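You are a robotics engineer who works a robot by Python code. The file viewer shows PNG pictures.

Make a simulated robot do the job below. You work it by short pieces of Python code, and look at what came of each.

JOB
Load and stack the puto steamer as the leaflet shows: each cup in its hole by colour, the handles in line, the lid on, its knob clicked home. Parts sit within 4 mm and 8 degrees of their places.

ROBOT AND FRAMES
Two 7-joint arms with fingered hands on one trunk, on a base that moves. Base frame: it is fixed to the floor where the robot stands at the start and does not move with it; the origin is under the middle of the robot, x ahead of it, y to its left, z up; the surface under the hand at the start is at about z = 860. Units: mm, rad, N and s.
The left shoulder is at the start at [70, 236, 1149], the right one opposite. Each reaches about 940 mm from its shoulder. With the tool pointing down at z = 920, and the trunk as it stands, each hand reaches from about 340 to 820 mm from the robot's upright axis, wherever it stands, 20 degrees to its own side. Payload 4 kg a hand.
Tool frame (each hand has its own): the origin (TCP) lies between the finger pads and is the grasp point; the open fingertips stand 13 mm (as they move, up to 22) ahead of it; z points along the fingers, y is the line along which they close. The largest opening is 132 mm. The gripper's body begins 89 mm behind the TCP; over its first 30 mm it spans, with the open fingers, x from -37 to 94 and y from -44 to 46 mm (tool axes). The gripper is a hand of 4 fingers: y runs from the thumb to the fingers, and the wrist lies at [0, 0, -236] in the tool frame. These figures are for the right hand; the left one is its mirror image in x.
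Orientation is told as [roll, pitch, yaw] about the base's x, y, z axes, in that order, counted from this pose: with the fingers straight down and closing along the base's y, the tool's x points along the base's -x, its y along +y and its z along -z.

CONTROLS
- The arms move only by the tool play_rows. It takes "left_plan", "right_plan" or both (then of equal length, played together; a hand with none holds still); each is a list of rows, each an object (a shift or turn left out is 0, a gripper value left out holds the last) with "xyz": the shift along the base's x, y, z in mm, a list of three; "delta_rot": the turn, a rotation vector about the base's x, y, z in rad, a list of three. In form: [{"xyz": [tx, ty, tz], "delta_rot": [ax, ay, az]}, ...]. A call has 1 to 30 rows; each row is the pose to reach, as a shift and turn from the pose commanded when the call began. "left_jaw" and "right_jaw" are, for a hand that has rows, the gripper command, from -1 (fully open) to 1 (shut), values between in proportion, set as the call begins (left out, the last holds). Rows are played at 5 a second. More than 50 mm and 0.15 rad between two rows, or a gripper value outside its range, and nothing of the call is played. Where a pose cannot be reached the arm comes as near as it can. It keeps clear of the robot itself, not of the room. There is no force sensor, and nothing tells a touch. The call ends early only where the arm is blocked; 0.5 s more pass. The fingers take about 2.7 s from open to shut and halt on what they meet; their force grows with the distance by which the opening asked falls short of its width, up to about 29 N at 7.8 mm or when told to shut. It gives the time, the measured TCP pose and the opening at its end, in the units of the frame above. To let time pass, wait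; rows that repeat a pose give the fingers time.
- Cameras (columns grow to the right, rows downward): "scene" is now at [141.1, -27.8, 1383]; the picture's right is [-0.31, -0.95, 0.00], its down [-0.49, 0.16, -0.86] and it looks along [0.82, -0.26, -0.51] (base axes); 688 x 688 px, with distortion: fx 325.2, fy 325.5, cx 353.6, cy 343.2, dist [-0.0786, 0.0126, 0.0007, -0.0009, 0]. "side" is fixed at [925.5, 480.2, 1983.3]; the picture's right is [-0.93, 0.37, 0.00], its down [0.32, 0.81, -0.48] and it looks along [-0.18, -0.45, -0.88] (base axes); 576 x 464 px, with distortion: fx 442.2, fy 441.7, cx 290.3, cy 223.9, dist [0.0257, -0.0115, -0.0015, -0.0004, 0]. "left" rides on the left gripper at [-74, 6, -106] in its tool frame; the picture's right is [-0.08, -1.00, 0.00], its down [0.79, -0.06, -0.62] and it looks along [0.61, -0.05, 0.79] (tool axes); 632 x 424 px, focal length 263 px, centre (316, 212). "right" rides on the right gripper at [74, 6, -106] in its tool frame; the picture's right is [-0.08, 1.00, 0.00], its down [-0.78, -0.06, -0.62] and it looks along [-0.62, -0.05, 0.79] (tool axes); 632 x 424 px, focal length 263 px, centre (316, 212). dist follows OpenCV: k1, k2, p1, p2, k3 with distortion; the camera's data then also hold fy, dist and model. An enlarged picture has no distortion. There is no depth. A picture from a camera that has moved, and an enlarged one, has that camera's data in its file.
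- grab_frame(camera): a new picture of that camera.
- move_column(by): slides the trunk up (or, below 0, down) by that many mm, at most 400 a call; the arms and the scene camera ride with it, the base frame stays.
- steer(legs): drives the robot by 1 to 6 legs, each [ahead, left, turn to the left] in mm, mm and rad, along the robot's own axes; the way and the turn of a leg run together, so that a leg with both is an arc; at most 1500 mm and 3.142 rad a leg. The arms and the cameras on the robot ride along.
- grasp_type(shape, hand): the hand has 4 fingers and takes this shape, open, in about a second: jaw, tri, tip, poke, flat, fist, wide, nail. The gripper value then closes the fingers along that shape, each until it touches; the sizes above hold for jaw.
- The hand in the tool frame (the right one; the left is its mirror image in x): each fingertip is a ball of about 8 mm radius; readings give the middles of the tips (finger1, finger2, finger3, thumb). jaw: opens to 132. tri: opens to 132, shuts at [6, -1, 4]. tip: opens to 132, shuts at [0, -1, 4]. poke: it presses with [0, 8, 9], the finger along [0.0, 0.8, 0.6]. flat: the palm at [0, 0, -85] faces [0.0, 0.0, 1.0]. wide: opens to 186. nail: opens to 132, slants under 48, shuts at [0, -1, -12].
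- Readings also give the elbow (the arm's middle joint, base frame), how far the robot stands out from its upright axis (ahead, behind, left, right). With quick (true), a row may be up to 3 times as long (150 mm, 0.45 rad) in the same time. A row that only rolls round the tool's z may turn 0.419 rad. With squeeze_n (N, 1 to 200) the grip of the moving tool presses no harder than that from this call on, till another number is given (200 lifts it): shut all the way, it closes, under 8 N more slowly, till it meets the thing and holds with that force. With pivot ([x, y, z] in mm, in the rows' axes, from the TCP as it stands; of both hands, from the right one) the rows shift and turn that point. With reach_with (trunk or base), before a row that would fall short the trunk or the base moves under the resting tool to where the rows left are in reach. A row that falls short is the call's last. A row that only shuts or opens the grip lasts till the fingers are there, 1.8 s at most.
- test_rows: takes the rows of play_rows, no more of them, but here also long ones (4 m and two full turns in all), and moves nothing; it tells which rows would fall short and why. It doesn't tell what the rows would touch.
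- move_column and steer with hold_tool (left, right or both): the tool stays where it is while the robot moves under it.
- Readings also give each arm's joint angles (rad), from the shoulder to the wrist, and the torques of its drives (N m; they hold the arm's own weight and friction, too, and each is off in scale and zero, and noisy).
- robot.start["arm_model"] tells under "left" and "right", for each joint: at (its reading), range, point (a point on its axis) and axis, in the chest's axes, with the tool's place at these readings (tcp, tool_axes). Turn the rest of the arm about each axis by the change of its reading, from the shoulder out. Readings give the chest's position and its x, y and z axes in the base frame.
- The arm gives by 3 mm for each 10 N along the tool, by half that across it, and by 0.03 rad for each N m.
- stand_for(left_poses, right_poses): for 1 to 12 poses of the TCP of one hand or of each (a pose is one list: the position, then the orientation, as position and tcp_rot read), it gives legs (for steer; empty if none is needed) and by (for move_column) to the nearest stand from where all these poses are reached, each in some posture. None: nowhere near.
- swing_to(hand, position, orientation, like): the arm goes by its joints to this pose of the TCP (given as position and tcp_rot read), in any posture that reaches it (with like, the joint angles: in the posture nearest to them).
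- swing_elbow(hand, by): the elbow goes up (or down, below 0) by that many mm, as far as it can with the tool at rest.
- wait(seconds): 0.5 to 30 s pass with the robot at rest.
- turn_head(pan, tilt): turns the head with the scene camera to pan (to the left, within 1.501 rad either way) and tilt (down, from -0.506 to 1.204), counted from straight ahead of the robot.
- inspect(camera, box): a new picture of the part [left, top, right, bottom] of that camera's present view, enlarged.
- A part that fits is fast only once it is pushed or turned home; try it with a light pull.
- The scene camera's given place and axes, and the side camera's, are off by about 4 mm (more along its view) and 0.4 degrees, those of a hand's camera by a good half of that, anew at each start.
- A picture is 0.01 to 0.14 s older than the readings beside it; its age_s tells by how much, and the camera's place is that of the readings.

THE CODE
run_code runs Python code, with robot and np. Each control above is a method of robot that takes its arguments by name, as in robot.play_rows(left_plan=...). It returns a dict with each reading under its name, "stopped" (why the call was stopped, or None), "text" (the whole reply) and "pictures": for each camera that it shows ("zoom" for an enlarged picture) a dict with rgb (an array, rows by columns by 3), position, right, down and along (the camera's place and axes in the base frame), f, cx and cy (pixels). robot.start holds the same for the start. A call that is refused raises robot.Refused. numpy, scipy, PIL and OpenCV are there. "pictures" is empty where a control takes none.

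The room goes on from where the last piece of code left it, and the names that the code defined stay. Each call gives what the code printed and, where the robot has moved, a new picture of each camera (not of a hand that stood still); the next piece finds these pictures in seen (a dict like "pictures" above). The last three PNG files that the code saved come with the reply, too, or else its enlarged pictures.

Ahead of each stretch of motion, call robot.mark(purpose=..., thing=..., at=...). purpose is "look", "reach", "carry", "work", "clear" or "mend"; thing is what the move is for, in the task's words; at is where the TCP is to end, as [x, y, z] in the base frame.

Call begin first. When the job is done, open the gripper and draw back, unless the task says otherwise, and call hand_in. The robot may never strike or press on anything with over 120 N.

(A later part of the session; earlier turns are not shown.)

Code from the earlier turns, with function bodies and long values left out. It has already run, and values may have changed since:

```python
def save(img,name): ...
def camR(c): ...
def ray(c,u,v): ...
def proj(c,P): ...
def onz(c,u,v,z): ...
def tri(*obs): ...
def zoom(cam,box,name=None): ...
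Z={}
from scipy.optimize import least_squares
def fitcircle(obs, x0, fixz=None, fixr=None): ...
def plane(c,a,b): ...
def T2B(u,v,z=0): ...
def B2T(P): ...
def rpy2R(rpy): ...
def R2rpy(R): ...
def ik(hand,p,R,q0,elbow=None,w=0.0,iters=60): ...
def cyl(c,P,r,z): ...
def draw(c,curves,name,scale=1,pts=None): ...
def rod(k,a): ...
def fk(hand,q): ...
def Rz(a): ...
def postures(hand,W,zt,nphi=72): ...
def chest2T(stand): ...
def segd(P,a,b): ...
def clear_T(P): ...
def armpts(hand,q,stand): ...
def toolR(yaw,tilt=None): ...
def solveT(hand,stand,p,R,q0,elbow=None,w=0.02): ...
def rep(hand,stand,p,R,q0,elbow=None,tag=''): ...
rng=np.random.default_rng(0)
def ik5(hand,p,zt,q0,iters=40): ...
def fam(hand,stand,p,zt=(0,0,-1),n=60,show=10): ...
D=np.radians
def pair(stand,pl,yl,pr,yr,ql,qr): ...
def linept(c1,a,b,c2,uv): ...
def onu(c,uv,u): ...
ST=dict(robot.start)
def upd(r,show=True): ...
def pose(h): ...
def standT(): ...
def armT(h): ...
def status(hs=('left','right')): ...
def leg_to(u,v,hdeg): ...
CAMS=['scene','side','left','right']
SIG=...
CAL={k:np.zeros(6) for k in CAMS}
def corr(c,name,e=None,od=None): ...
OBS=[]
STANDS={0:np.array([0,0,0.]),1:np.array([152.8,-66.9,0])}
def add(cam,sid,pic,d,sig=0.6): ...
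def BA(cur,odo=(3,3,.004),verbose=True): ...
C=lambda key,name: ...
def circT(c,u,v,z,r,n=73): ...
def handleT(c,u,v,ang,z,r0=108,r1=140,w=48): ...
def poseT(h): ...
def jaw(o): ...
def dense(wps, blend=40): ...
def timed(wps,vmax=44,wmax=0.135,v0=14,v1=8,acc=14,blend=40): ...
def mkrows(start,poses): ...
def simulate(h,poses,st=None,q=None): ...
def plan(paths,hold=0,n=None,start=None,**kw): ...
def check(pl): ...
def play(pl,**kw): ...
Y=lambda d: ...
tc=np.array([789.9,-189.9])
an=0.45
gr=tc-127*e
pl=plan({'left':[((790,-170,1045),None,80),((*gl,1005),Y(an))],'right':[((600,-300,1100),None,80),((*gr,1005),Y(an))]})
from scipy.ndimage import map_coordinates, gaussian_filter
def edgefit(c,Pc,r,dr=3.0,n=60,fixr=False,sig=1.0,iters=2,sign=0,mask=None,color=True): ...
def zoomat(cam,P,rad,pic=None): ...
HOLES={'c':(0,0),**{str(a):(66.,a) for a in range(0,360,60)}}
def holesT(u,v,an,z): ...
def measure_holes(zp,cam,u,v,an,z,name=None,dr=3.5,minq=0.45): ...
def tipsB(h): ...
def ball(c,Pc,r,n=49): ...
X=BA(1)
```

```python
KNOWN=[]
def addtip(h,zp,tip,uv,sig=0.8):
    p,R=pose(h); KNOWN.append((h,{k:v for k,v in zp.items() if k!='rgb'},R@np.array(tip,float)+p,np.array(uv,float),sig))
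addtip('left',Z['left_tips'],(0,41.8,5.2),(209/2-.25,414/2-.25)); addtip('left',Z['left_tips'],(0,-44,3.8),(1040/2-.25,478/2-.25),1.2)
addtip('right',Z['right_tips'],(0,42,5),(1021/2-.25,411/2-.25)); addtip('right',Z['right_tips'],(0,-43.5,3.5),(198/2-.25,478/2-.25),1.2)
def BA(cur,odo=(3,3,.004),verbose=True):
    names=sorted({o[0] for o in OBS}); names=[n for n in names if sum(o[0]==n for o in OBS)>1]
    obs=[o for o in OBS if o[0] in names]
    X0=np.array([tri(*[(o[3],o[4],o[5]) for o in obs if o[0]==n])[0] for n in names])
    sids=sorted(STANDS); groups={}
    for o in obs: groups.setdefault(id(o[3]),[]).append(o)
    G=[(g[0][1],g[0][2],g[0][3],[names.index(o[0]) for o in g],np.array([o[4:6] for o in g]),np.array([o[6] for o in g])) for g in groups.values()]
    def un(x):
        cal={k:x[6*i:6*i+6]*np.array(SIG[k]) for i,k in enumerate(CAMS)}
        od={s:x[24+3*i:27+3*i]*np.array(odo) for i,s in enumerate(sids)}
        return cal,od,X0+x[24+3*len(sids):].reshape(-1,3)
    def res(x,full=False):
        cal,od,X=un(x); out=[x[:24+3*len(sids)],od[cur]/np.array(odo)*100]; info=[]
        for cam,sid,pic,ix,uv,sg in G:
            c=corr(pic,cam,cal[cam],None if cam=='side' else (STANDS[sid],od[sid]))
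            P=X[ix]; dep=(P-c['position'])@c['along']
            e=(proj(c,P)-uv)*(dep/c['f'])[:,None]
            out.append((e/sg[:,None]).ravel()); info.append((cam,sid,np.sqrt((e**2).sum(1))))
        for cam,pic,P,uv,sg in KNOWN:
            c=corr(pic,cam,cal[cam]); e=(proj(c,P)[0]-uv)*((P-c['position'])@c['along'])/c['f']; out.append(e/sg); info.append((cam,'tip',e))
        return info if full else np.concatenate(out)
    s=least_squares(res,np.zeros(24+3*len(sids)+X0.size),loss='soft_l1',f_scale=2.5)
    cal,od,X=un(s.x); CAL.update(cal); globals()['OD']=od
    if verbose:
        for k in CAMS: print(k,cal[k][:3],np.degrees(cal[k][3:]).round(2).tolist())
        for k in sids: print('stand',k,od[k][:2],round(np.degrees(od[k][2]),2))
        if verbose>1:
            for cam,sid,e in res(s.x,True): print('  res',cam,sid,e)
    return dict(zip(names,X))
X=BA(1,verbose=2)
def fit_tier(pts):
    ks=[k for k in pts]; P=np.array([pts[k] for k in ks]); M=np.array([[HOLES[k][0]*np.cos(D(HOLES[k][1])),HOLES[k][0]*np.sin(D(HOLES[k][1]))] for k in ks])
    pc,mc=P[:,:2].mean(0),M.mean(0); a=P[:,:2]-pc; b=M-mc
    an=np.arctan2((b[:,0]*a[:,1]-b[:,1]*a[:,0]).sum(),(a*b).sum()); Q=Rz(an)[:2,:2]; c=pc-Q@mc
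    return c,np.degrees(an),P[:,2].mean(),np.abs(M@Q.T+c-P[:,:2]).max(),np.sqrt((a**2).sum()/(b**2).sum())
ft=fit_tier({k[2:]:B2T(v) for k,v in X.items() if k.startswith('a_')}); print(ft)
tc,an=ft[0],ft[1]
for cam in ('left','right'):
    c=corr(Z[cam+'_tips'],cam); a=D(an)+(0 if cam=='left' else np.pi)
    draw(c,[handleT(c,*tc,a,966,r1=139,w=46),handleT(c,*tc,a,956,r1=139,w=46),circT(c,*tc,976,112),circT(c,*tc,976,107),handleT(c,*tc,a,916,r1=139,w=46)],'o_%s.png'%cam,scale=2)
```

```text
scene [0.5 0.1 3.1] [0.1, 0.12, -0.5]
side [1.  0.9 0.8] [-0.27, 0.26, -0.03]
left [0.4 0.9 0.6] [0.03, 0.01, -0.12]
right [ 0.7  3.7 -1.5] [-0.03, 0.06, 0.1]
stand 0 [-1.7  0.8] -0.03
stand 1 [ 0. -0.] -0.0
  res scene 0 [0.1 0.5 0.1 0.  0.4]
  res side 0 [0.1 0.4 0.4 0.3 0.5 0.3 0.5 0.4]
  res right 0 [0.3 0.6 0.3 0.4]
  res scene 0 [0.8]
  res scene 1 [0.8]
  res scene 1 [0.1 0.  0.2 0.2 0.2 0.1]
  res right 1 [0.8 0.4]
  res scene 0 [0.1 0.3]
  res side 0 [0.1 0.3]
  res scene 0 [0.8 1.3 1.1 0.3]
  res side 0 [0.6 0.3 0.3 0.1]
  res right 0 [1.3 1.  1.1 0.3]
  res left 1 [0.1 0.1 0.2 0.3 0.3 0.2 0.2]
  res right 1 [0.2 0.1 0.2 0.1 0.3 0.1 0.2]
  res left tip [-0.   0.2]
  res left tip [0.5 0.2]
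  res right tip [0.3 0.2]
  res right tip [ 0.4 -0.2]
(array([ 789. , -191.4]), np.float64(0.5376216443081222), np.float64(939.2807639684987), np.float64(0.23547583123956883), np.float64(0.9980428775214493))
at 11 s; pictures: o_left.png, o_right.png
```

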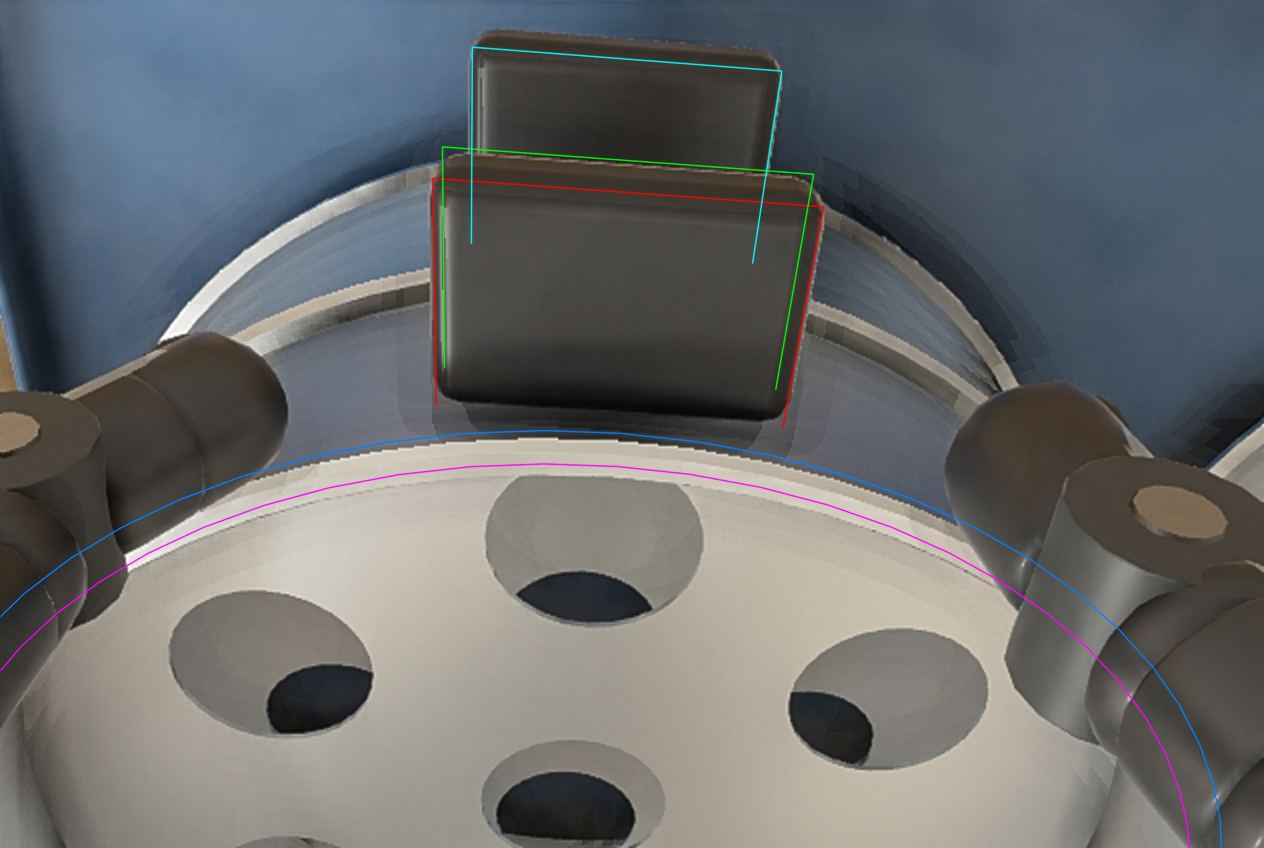

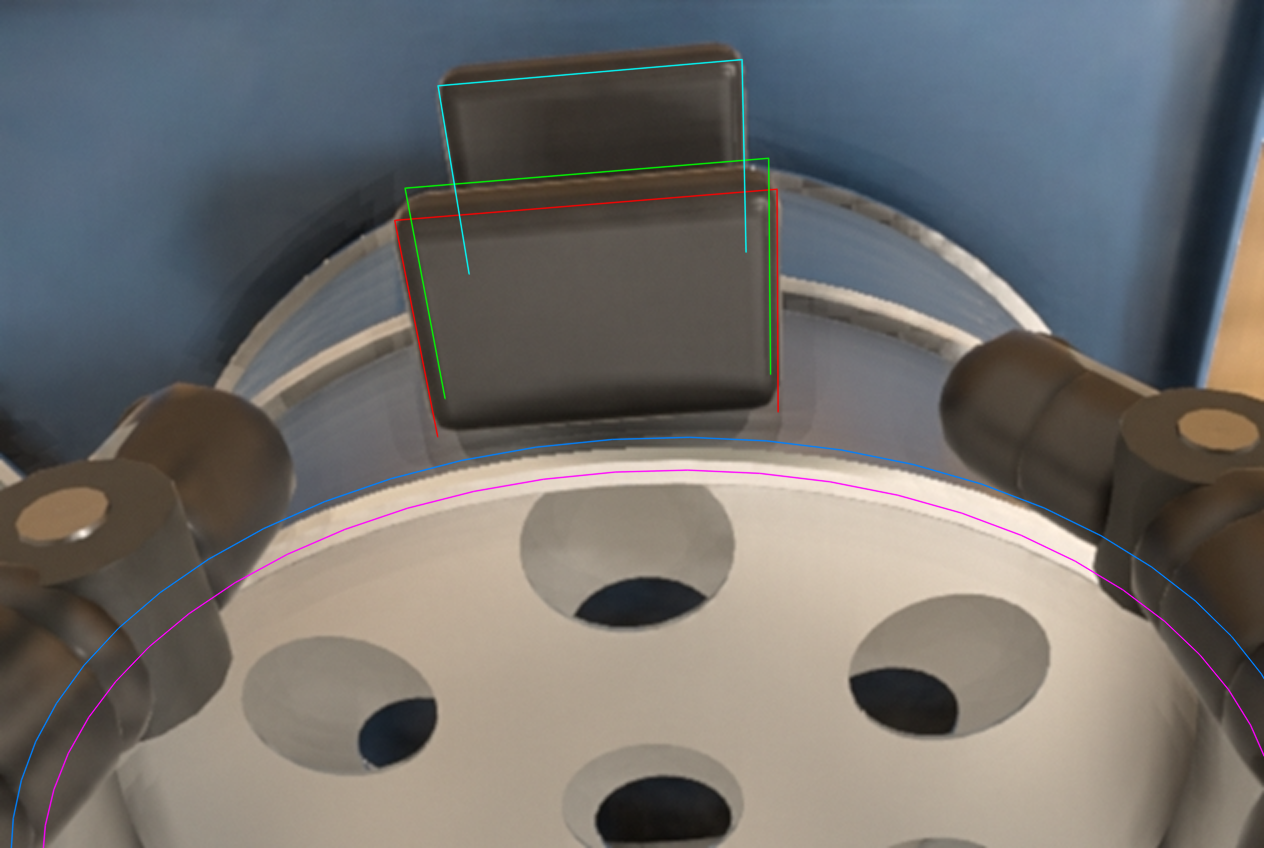

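```python
def unit(a): return np.array([np.cos(D(a)),np.sin(D(a))])
RH=126.5
gl=tc+RH*unit(an); gr=tc-RH*unit(an)
pl=plan({'left':[((*gl,965.5),Y(an))],'right':[((*gr,965.5),Y(an))]},v0=12,v1=5,acc=8)
r=play(pl); status()
r=upd(robot.play_rows(left_plan=[{}],right_plan=[{}],left_jaw=1,right_jaw=1,squeeze_n=20)); status(); print(ST['left_fingertips'],ST['right_fingertips'])
```

```text
t 12.0 stand u 167 v -3 h -36.3 chest 1270
  left [ 916.3 -190.6  964. ] rpyT [-0.2  0.   0.6] open 68.2 q [1.8, 0.23, -2.42, 0.72, -1.16, 0.73, -1.95] elb [ 675.   -8. 1324.] leaf 348 shelf 140 wall 159
  right [ 661.4 -194.1  962.7] rpyT [-0.1 -0.3  0.8] open 67.8 q [1.97, -0.29, -2.13, 1.3, -1.0, 0.54, 0.99] elb [ 409. -315. 1381.] leaf 497 shelf 277 wall 273
t 14.0 stand u 167 v -3 h -36.3 chest 1270
  left [ 915.6 -190.4  964.2] rpyT [-0.2  0.   0.6] open 41.7 q [1.8, 0.23, -2.42, 0.72, -1.16, 0.73, -1.95] elb [ 676.   -8. 1323.] leaf 348 shelf 140 wall 159
  right [ 662.6 -195.   963.3] rpyT [ 0.  -0.3  0.8] open 41.3 q [1.97, -0.3, -2.13, 1.29, -1.0, 0.54, 0.99] elb [ 409. -314. 1381.] leaf 497 shelf 277 wall 274
[[-22.6, 87.5, -2.5], [-0.3, 27.6, 5.4], [22.5, 88.0, -2.1], [0.2, -31.3, 4.1]] [[23.4, 89.0, -2.7], [0.3, 29.0, 4.6], [-22.2, 88.9, -1.9], [0.2, -30.6, 2.7]]
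at 14 s; pictures: scene, right, left, side
```

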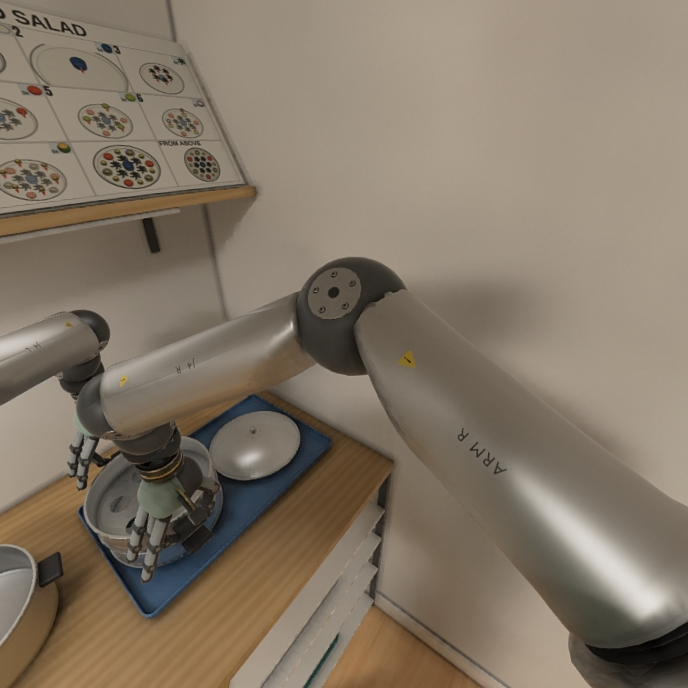

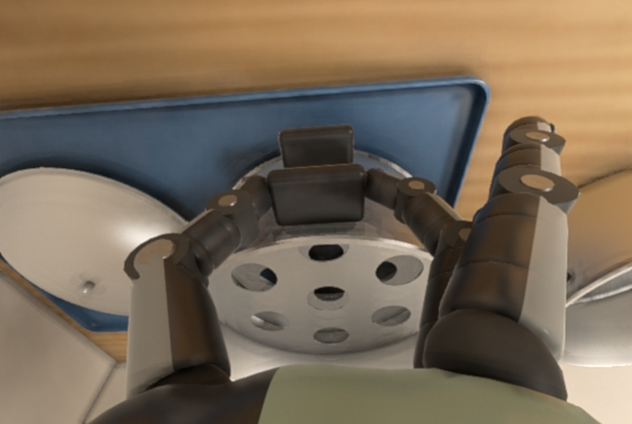

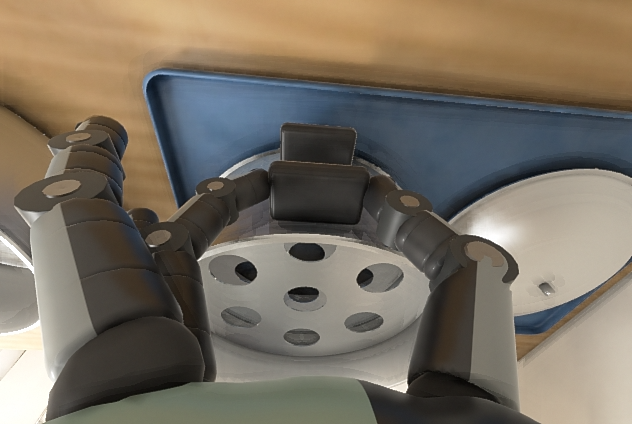

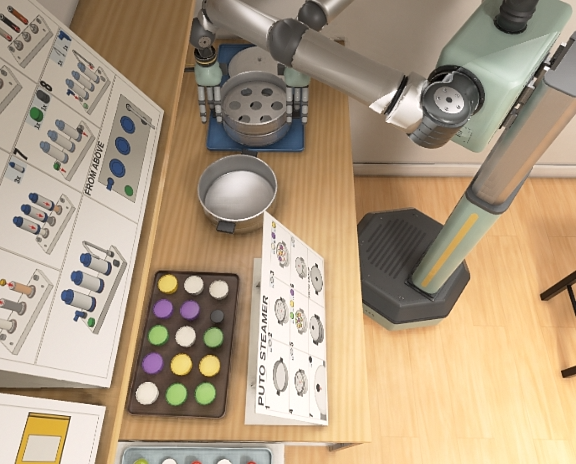

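```python
robot.mark(purpose='carry',thing='first tier, onto the pot',at=T2B(802,-9,985).round().tolist())
rows=[{'xyz':[0,0,z]} for z in (4,12,24,38,48,52)]
r=upd(robot.play_rows(left_plan=rows,right_plan=rows)); status(); print(ST['left_fingertips'],ST['right_fingertips'])
```

```text
t 15.8 stand u 167 v -3 h -36.3 chest 1269
  left [ 916.5 -189.2 1016.2] rpyT [-0.2  0.   0.6] open 42.1 q [1.88, 0.21, -2.48, 0.7, -1.22, 0.83, -1.99] elb [ 667.  -11. 1350.] leaf 361 shelf 100 wall 158
  right [ 663.4 -193.4 1016.8] rpyT [-0.1 -0.3  0.8] open 41.3 q [2.06, -0.28, -2.07, 1.29, -1.06, 0.62, 0.97] elb [ 397. -311. 1410.] leaf 507 shelf 254 wall 277
[[-23.3, 78.4, 3.2], [-0.3, 27.6, 5.4], [23.1, 77.6, 2.3], [0.2, -31.3, 4.1]] [[23.0, 86.9, -0.2], [0.3, 29.0, 4.6], [-24.0, 86.7, -0.5], [0.2, -30.6, 2.7]]
at 16 s; pictures: scene, right, left, side
```

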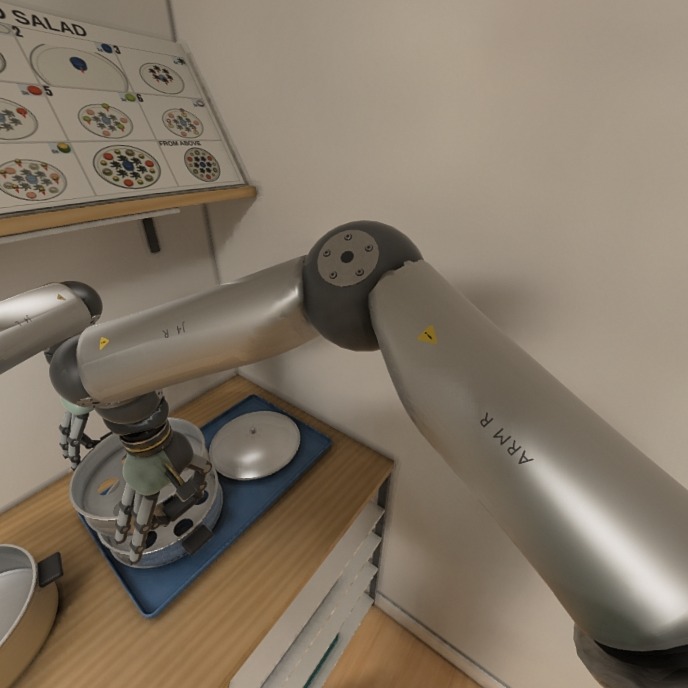

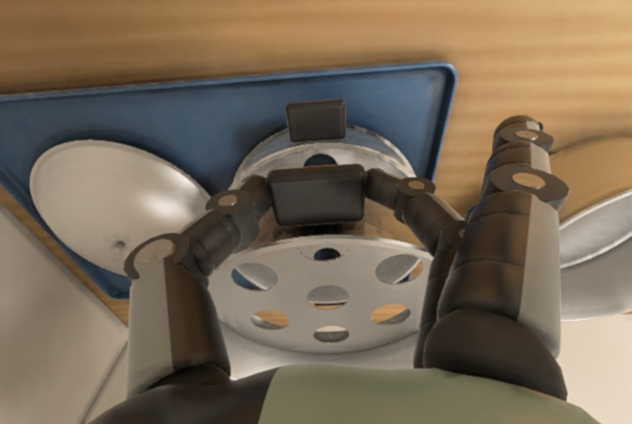

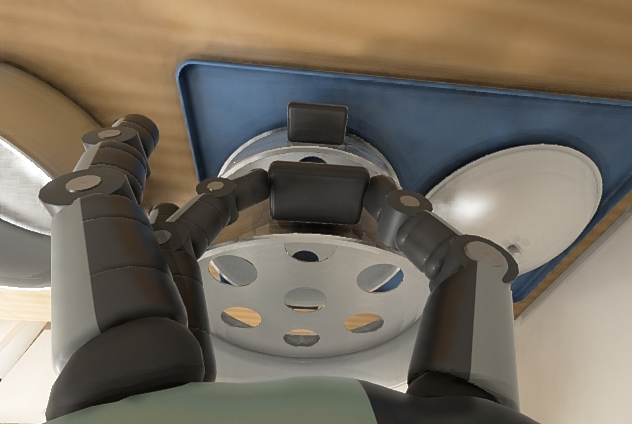

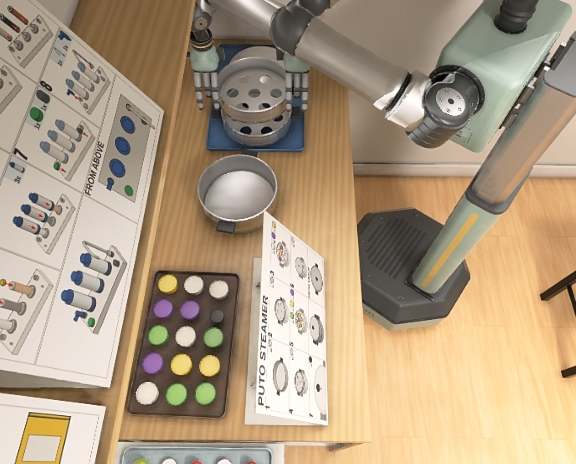

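```python
lg=leg_to(164,35,-12); print(lg)
r=upd(robot.steer(legs=[lg])); status(); print(ST['left_fingertips'],ST['right_fingertips'])
```

```text
[-18.36153853128644, 34.09410677935373, 0.4248614080619562]
t 17.6 stand u 168 v 36 h -11.9 chest 1269
  left [ 925.1  171.4 1016.6] rpyT [-0.1  0.  24.8] open 42.1 q [1.88, 0.21, -2.48, 0.71, -1.22, 0.82, -1.99] elb [ 624.  233. 1350.] leaf 229 shelf 97 wall 151
  right [ 694.1   64.1 1017.1] rpyT [-0.  -0.2 24.9] open 41.6 q [2.07, -0.28, -2.07, 1.3, -1.06, 0.62, 0.97] elb [ 501. -153. 1410.] leaf 267 shelf 229 wall 378
[[-23.3, 78.4, 3.2], [-0.3, 27.6, 5.4], [23.1, 77.6, 2.3], [0.2, -31.3, 4.1]] [[23.0, 86.9, -0.2], [0.3, 29.0, 4.6], [-24.0, 86.7, -0.5], [0.2, -30.6, 2.7]]
at 18 s; pictures: scene, right, left, side
```

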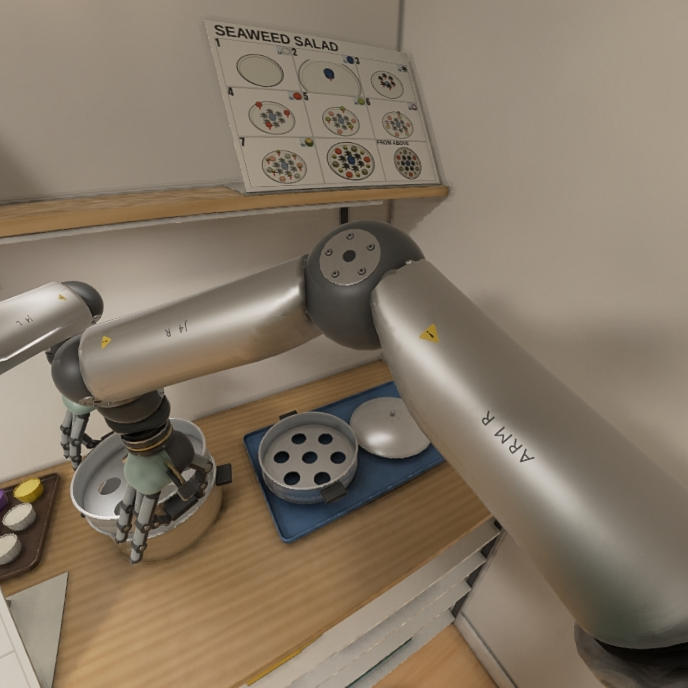

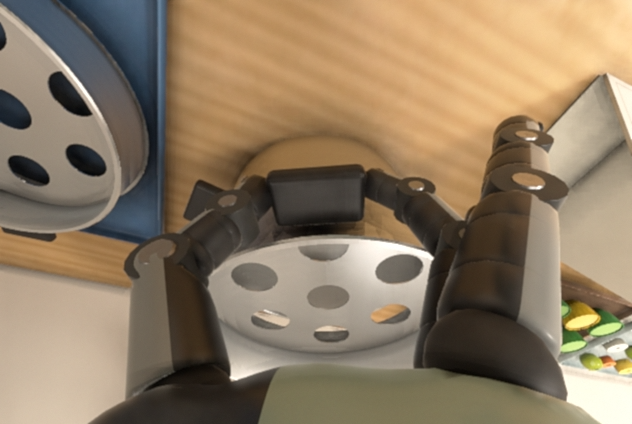

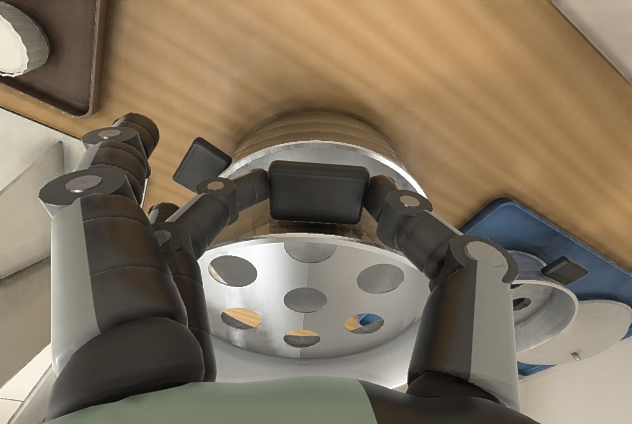

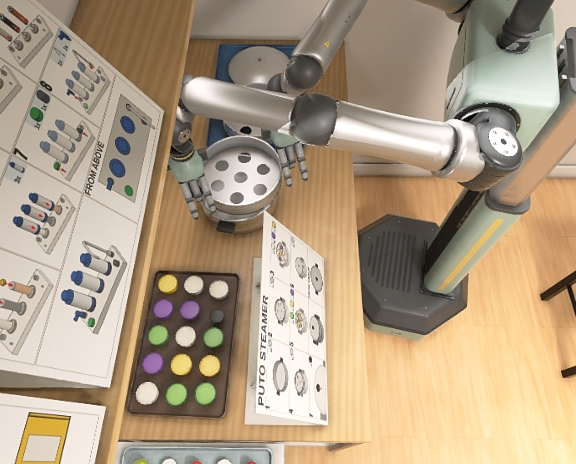

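```python
STANDS[2]=np.array([*ST['robot x, y, heading'][:2],0])
pl_,Rl_=poseT('left'); pr_,Rr_=poseT('right'); mid=(pl_+pr_)/2; ang=np.degrees(np.arctan2(*(pl_-pr_)[[1,0]])); print(mid,ang)
zpl=939.3+52.5
for cam in ('left','right','side'):
    Z[cam+'_h']=zp=zoomat(cam,T2B(mid[0],mid[1],zpl),115)
    o,px=measure_holes(zp,cam,mid[0],mid[1]+1,ang-0.4,zpl,None); Z[cam+'_hpx']=px
    print(cam,fit_tier(o)); add(cam,2,zp,{'h_'+k:v for k,v in px.items()},0.5)
zp=zoomat('scene',T2B(789,-191,889),125); Z['sc_b']=zp
o,px=measure_holes(zp,'scene',789,-191.4,0.5,889,'o1.png'); print(fit_tier(o)); add('scene',2,zp,{'b_'+k:v for k,v in px.items()},0.5)
Z['sc2_cups']=zoom('scene',[0,470,110,580]); Z['l2_ph']=zoom('left',[150,115,300,215])
save(Z['sc2_cups']['rgb'],'o2.png'); save(Z['l2_ph']['rgb'],'o3.png')
```

```text
[ 809.6  117.7 1016.9] 24.907481331886398
    left c [810.7 118.2] d [ 1.1 -0.5] r 18.8 q 0.80 rms 0.16
    left 0 [871.4 146.4] d [1.7 0.3] r 18.5 q 0.53 rms 0.10
    left 60 [817.2 184.7] d [1.3 0.3] r 18.6 q 0.97 rms 0.15
    left 120 [756.7 156.8] d [ 0.8 -0.2] r 18.1 q 0.67 rms 0.20
    left 180 [749.7  90.1] d [ 0.1 -1.3] r 18.6 q 0.68 rms 0.19
    left 240 [804.8  52.3] d [ 1.5 -0.8] r 18.2 q 0.72 rms 0.21
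    left 300 [865.3  80.2] d [ 1.9 -0.2] r 18.7 q 1.00 rms 0.16
left (array([810.8, 118.4]), np.float64(24.763198141597186), np.float64(991.8000000000001), np.float64(1.227398984818251), np.float64(1.0101328010444364))
    right c [811.7 119.8] d [2. 1.] r 18.4 q 0.90 rms 0.16
    right 0 [870.  147.1] d [0.3 1. ] r 18.0 q 0.58 rms 0.20
    right 60 [815.7 185.6] d [-0.2  1.2] r 17.4 q 0.52 rms 0.19
    right 120 [757.3 157.6] d [1.4 0.6] r 18.2 q 0.85 rms 0.20
    right 180 [751.7  91.9] d [2.2 0.5] r 18.6 q 0.42 rms 0.15
    right 240 [806.5  53.9] d [3.2 0.8] r 18.4 q 0.90 rms 0.16
    right 300 [865.3  81.7] d [1.9 1.3] r 18.2 q 0.52 rms 0.17
right (array([811.1, 119.6]), np.float64(25.37293144912245), np.float64(991.8000000000001), np.float64(0.7949032548698369), np.float64(0.996859703512312))
    side c [811.  117.1] d [ 1.4 -1.6] r 18.5 q 1.00 rms 0.09
    side 0 [870.6 145.2] d [ 0.9 -0.9] r 18.5 q 1.00 rms 0.12
    side 60 [816.8 183. ] d [ 0.8 -1.4] r 18.4 q 0.97 rms 0.11
    side 120 [757.1 155. ] d [ 1.2 -2. ] r 18.5 q 1.00 rms 0.08
    side 180 [751.1  89.1] d [ 1.5 -2.3] r 18.5 q 0.92 rms 0.14
    side 240 [805.1  51.4] d [ 1.8 -1.7] r 18.3 q 0.93 rms 0.15
    side 300 [864.8  79.3] d [ 1.4 -1.1] r 18.5 q 1.00 rms 0.13
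side (array([810.9, 117.2]), np.float64(24.988521982696504), np.float64(991.8000000000001), np.float64(0.22782500037394016), np.float64(0.9997006772902551))
    scene c [ 789.8 -191.5] d [ 0.8 -0.1] r 18.3 q 1.00 rms 0.08
    scene 0 [ 855.6 -190.8] d [0.6 0. ] r 18.2 q 1.00 rms 0.15
    scene 60 [ 821.9 -134.2] d [ 0.4 -0.3] r 18.3 q 1.00 rms 0.10
    scene 120 [ 756.2 -134.8] d [ 0.7 -0.3] r 18.3 q 1.00 rms 0.09
    scene 180 [ 724.  -192.1] d [ 1.  -0.1] r 18.3 q 0.78 rms 0.09
    scene 240 [ 757.5 -248.7] d [1.  0.1] r 18.3 q 1.00 rms 0.10
    scene 300 [ 823.2 -248. ] d [0.8 0.3] r 18.2 q 0.93 rms 0.13
(array([ 789.7, -191.4]), np.float64(0.6247050997649466), np.float64(889.0), np.float64(0.2856697466212097), np.float64(0.9962938177611633))
at 18 s; pictures: o1.png, o2.png, o3.png
```

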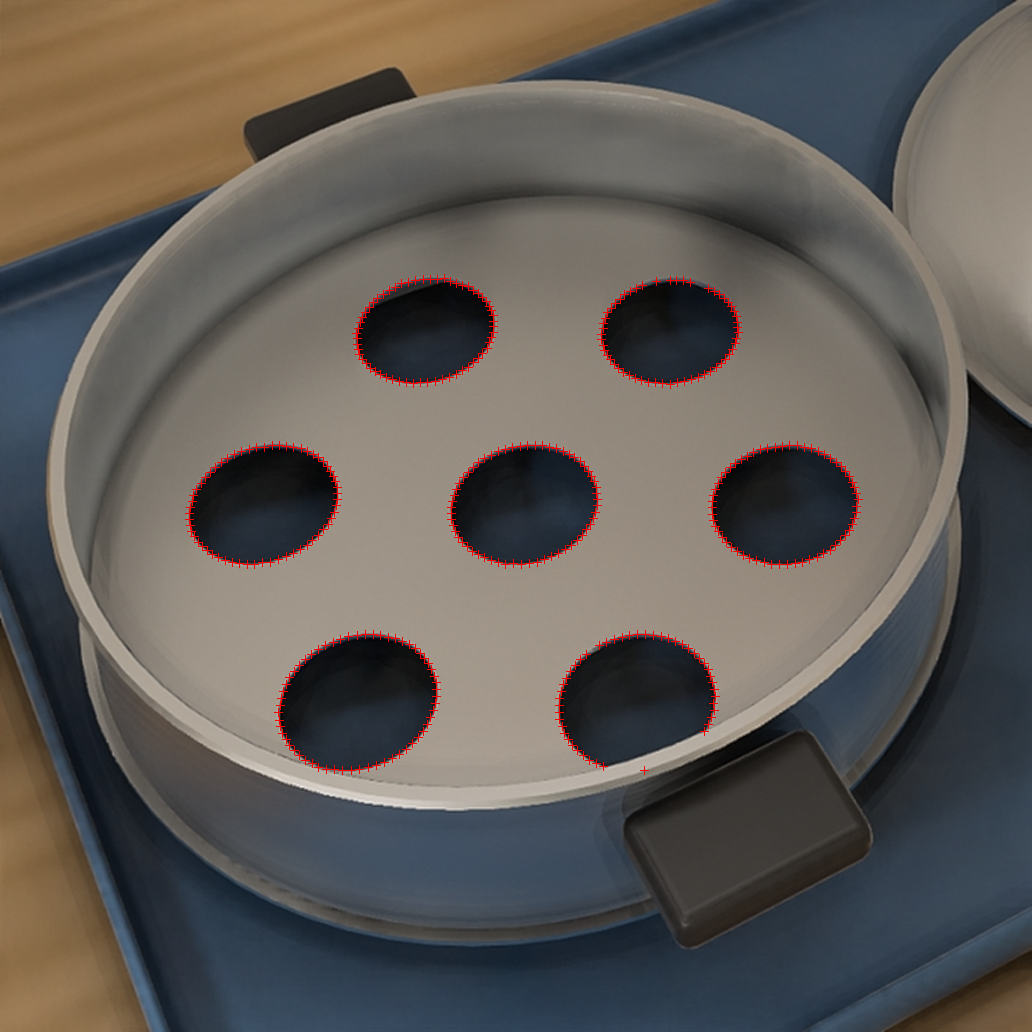

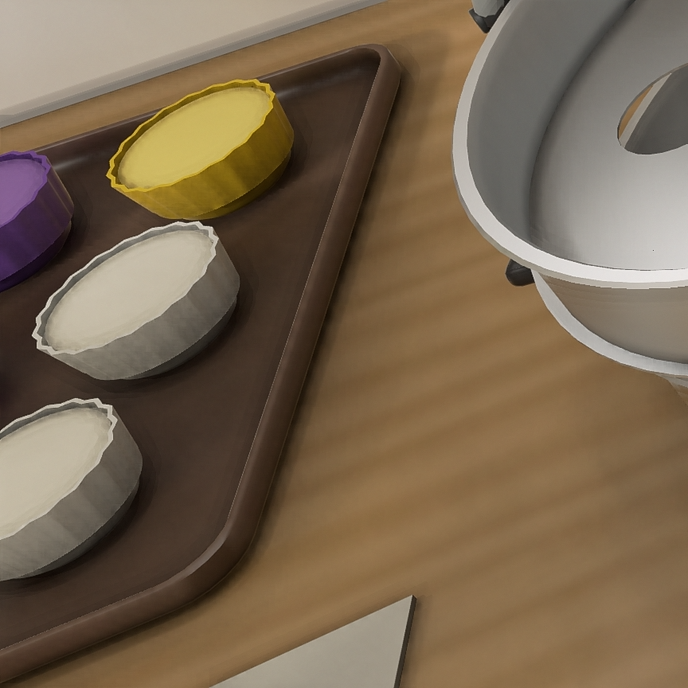

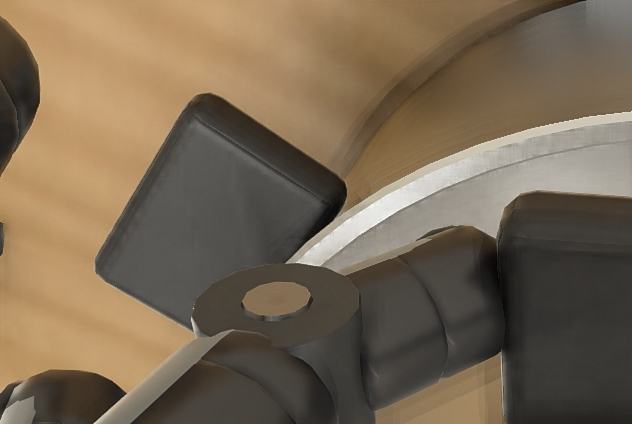

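```python
add('scene',2,Z['sc2_cups'],{'Y1':(192,136),'W1':(126,287)},0.8)
X=BA(2)
def cpic(key,cam,sid):
    return corr(Z[key],cam,None,None if cam=='side' else (STANDS[sid],OD[sid]))
hh=fit_tier({k[2:]:B2T(v) for k,v in X.items() if k.startswith('h_')}); print('held',hh)
print('a',fit_tier({k[2:]:B2T(v) for k,v in X.items() if k.startswith('a_')}))
for k in ('ph1','ph2','ph3','ph4','Y1','W1','stud'): print(k,B2T(X[k]))
obs=[]
for i,(key,cam) in enumerate([('sc_pot','scene'),('si_pot','side'),('r_pot','right')]):
    c=cpic(key,cam,0)
    for z in (945,):
        for r,sg in ((111.5,0),(106.5,0)):
            Pc,rr,q,rms,pts=edgefit(c,T2B(824.5,116,z),r,dr=2.3,n=120); print(key,z,B2T(Pc),'r %.1f q %.2f rms %.2f'%(rr,q,rms))
    draw(c,[circT(c,824.5,116,945,111.5),circT(c,824.5,116,945,106.5)],'o%d.png'%(i+1),scale=1.6)
```

```text
scene [ 1.6 -2.5  4. ] [-0.12, 0.06, -0.5]
side [ 0.8  3.4 -0.9] [-0.23, 0.25, 0.02]
left [-0.2  0.9  1. ] [0.01, 0.12, -0.04]
right [ 0.3  3.8 -1.3] [-0.01, 0.08, 0.17]
stand 0 [-0.9  1.3] -0.03
stand 1 [0.2 0.5] 0.05
stand 2 [ 0. -0.] -0.0
held (array([811.1, 119. ]), np.float64(24.90395839783625), np.float64(991.9807878440205), np.float64(0.23630307952967655), np.float64(0.9999965203926167))
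a (array([ 789. , -190.4]), np.float64(0.5010434118559848), np.float64(939.1526077800276), np.float64(0.2689065073018355), np.float64(0.9975441209787648))
ph1 [821.2 -23.2 930.3]
ph2 [776.1 -14.5 932.5]
ph3 [873.  248.6 930.9]
ph4 [827.8 256.8 932.1]
Y1 [990.9 389.8 897. ]
W1 [923.4 391.2 897.3]
stud [ 790.4 -424.7  920. ]
sc_pot 945 [823.5 116.4 945. ] r 111.7 q 0.57 rms 0.18
sc_pot 945 [825.9 116.7 945. ] r 107.7 q 0.77 rms 0.16
si_pot 945 [825.1 116.3 945. ] r 111.1 q 0.76 rms 0.15
si_pot 945 [825.1 116.4 945. ] r 107.6 q 0.86 rms 0.14
r_pot 945 [825.6 117.7 945. ] r 111.7 q 0.88 rms 0.15
r_pot 945 [825.5 117.5 945. ] r 107.9 q 0.84 rms 0.14
at 18 s; pictures: o1.png, o2.png, o3.png
```

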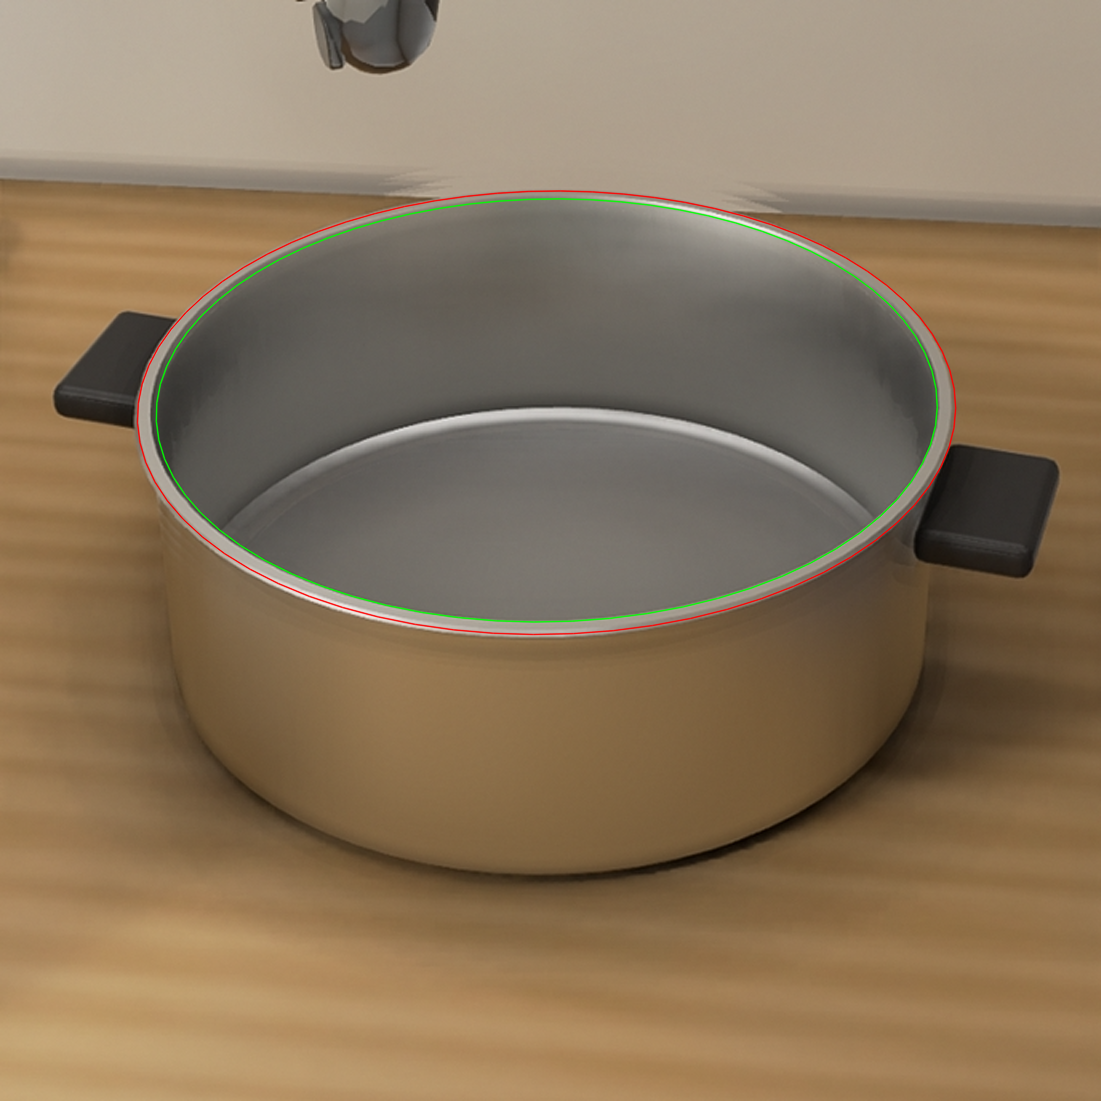

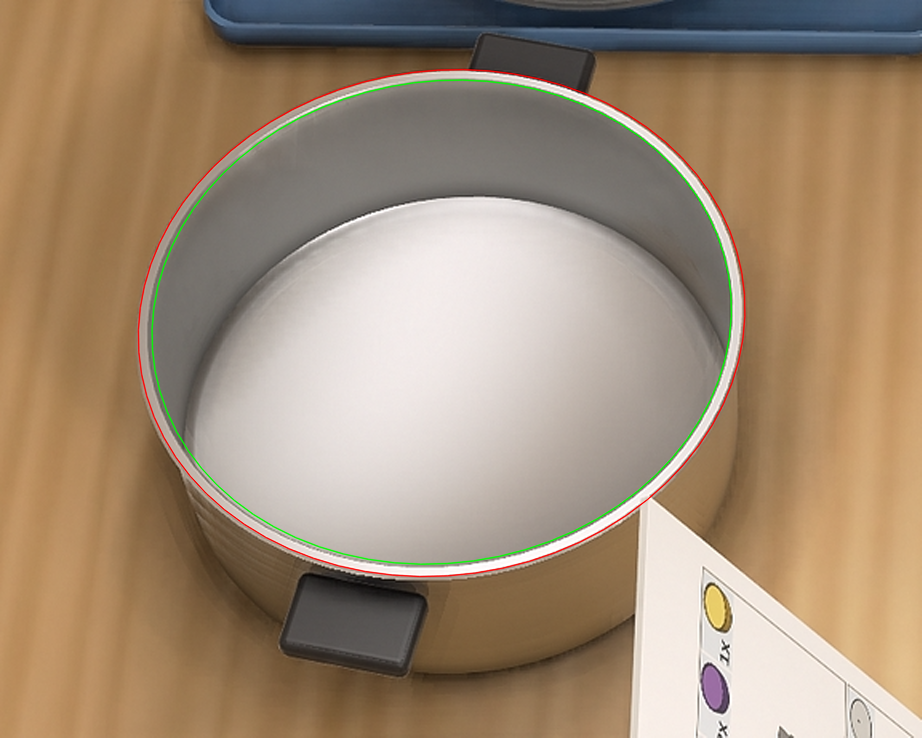

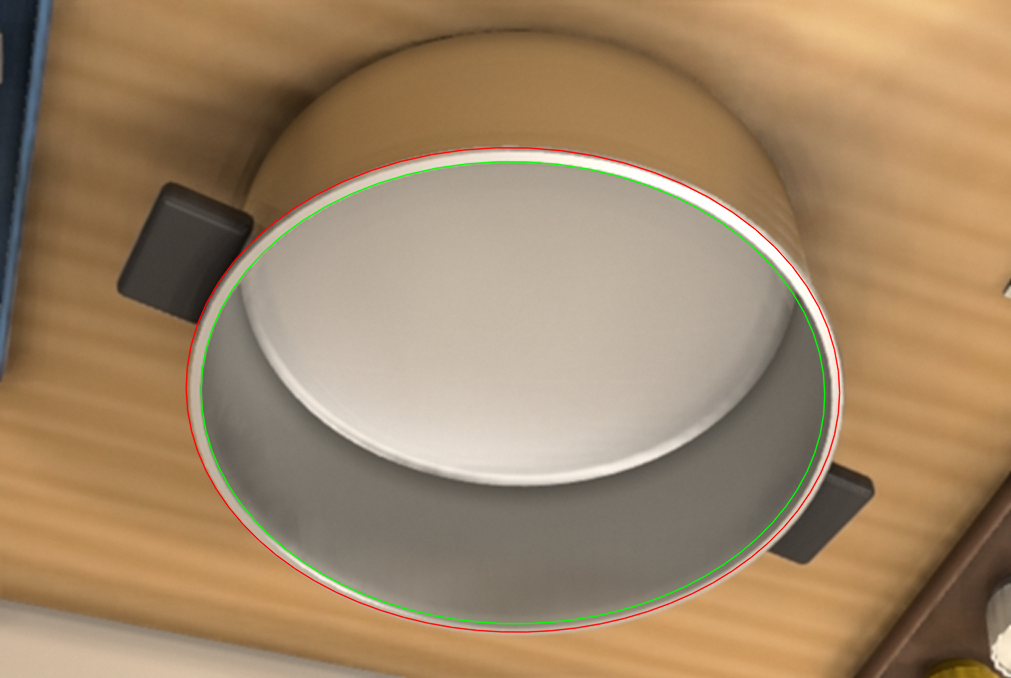

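```python
POT=np.array([825.2,116.8]); PAN=79.2
def rigid(c0,c1,dang,n,zprof=None):
    c0=np.array(c0,float);c1=np.array(c1,float); st={h:poseT(h) for h in ('left','right')}; ps={h:[] for h in st}
    for i in range(1,n+1):
        t=i/n; s=t-0.6*np.sin(2*np.pi*t)/(2*np.pi); c=c0+(c1-c0)*s
        if zprof: c[2]=c0[2]+(c1[2]-c0[2])*zprof(t)
        Q=Rz(D(dang)*s)
        for h,(p,R) in st.items(): ps[h].append((c+Q@(p-c0),Q@R))
    return {'poses':ps,'rows':{h+'_plan':mkrows(st[h],ps[h]) for h in ps}}
pl=rigid((*hh[0],992),(*POT,976),PAN-hh[1],11,lambda t:t**3)
if check(pl):
    r=play(pl); status(); print(ST['left_fingertips'],ST['right_fingertips'])
```

```text
sim left leaf 165 shelf 91 wall 149 err 0 q end [1.89, 0.64, -2.05, 1.22, -1.39, 0.34, -1.01]
  sim right leaf 269 shelf 175 wall 271 err 0 q end [1.99, -0.39, -2.57, 0.9, -0.7, 0.97, -0.05]
  arm gap 138
  rows 11 every row is in reach
t 21.0 stand u 168 v 36 h -12.0 chest 1269
  left [ 849.   242.  1000.5] rpyT [-0.2  0.1 79.2] open 42.1 q [1.95, 0.65, -2.14, 1.29, -1.33, 0.37, -0.96] elb [ 596.  381. 1361.] leaf 164 shelf 105 wall 227
  right [ 803.8   -9.3 1001.8] rpyT [-0.3  0.  79.2] open 41.6 q [1.95, -0.37, -2.42, 0.83, -0.96, 0.89, -0.25] elb [ 513. -129. 1364.] leaf 320 shelf 169 wall 274
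[[-23.3, 78.4, 3.2], [-0.3, 27.6, 5.4], [23.1, 77.6, 2.3], [0.2, -31.3, 4.1]] [[23.0, 86.9, -0.2], [0.3, 29.0, 4.6], [-24.0, 86.7, -0.5], [0.2, -30.6, 2.7]]
at 21 s; pictures: scene, right, left, side
```

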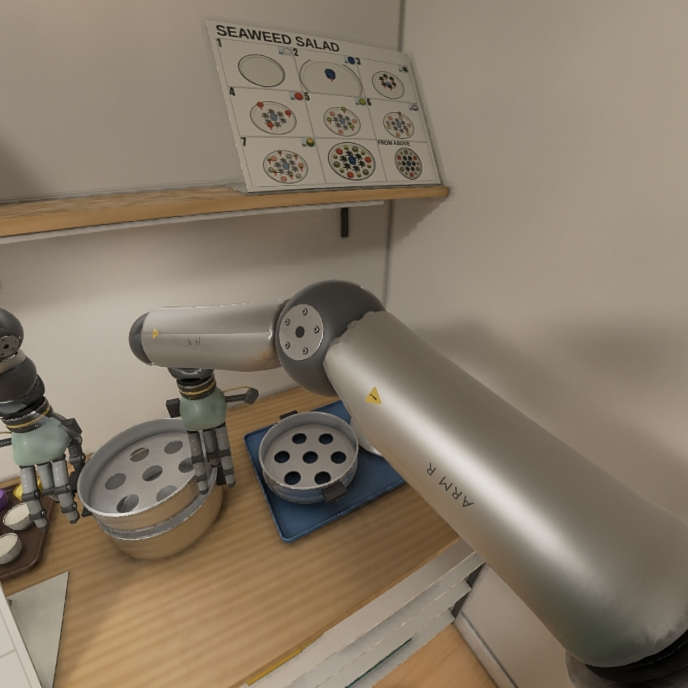

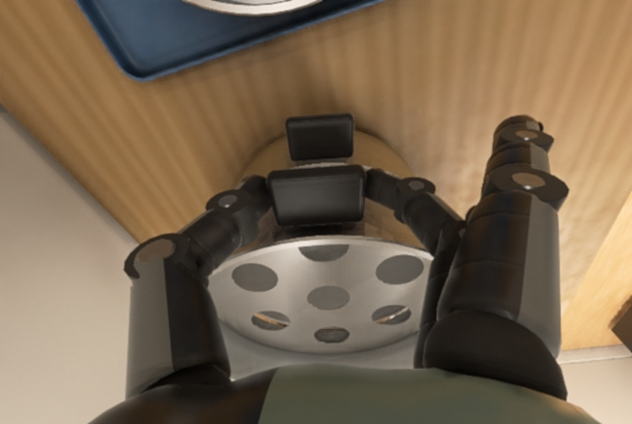

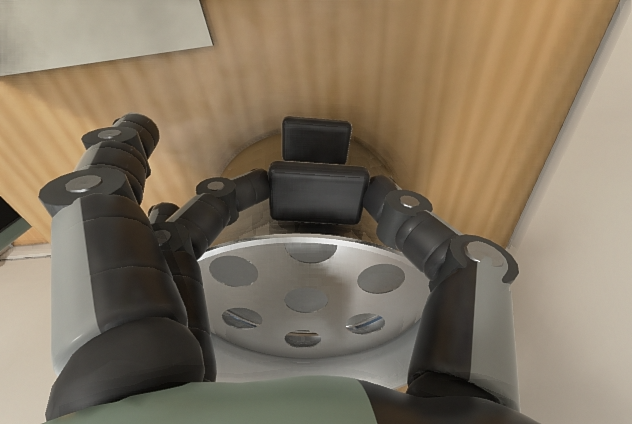

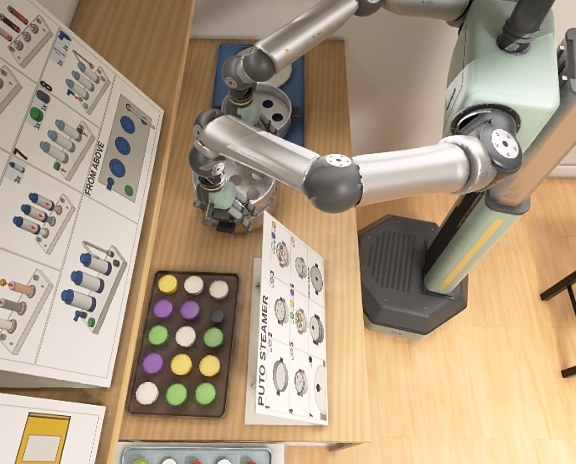

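```python
zp=zoomat('scene',T2B(*POT,960),135); Z['sc_h2']=zp
o,px=measure_holes(zp,'scene',*POT,PAN,976.3,None); print(fit_tier(o))
c=corr(zp,'scene'); draw(c,[circT(c,*POT,945,111.3),circT(c,*POT,964.3,111.3),circT(c,*POT,1014.3,111.3)],'o3.png',scale=1.5)
for i,cam in enumerate(('left','right')):
    zp=zoom(cam,[220,100,420,250]); c=corr(zp,cam); a=D(PAN)+(0 if cam=='left' else np.pi)
    draw(c,[handleT(c,*POT,a,934,r1=139,w=46),handleT(c,*POT,a,1004,r1=139,w=46),circT(c,*POT,945,111.3),circT(c,*POT,1014.3,111.3)],'o%d.png'%(i+1),scale=1.6)
```

```text
scene c [827.1 116.6] d [ 1.9 -0.2] r 18.4 q 1.00 rms 0.13
    scene 0 [838.7 181.2] d [ 1.1 -0.5] r 18.5 q 0.85 rms 0.12
    scene 60 [776.5 159.2] d [ 1.3 -0.7] r 18.4 q 0.87 rms 0.15
    scene 120 [765.1  94.6] d [ 2.2 -0.5] r 18.5 q 0.63 rms 0.13
    scene 180 [815.6  51.8] d [ 2.7 -0.2] r 18.5 q 0.63 rms 0.17
    scene 240 [877.7  73.8] d [2.6 0.2] r 18.4 q 0.83 rms 0.15
    scene 300 [889.3 138.6] d [1.8 0.1] r 18.5 q 0.78 rms 0.12
(array([827.1, 116.5]), np.float64(79.73384931007917), np.float64(976.3000000000001), np.float64(0.3479693968581472), np.float64(0.9989201410769218))
at 21 s; pictures: o3.png, o1.png, o2.png
```

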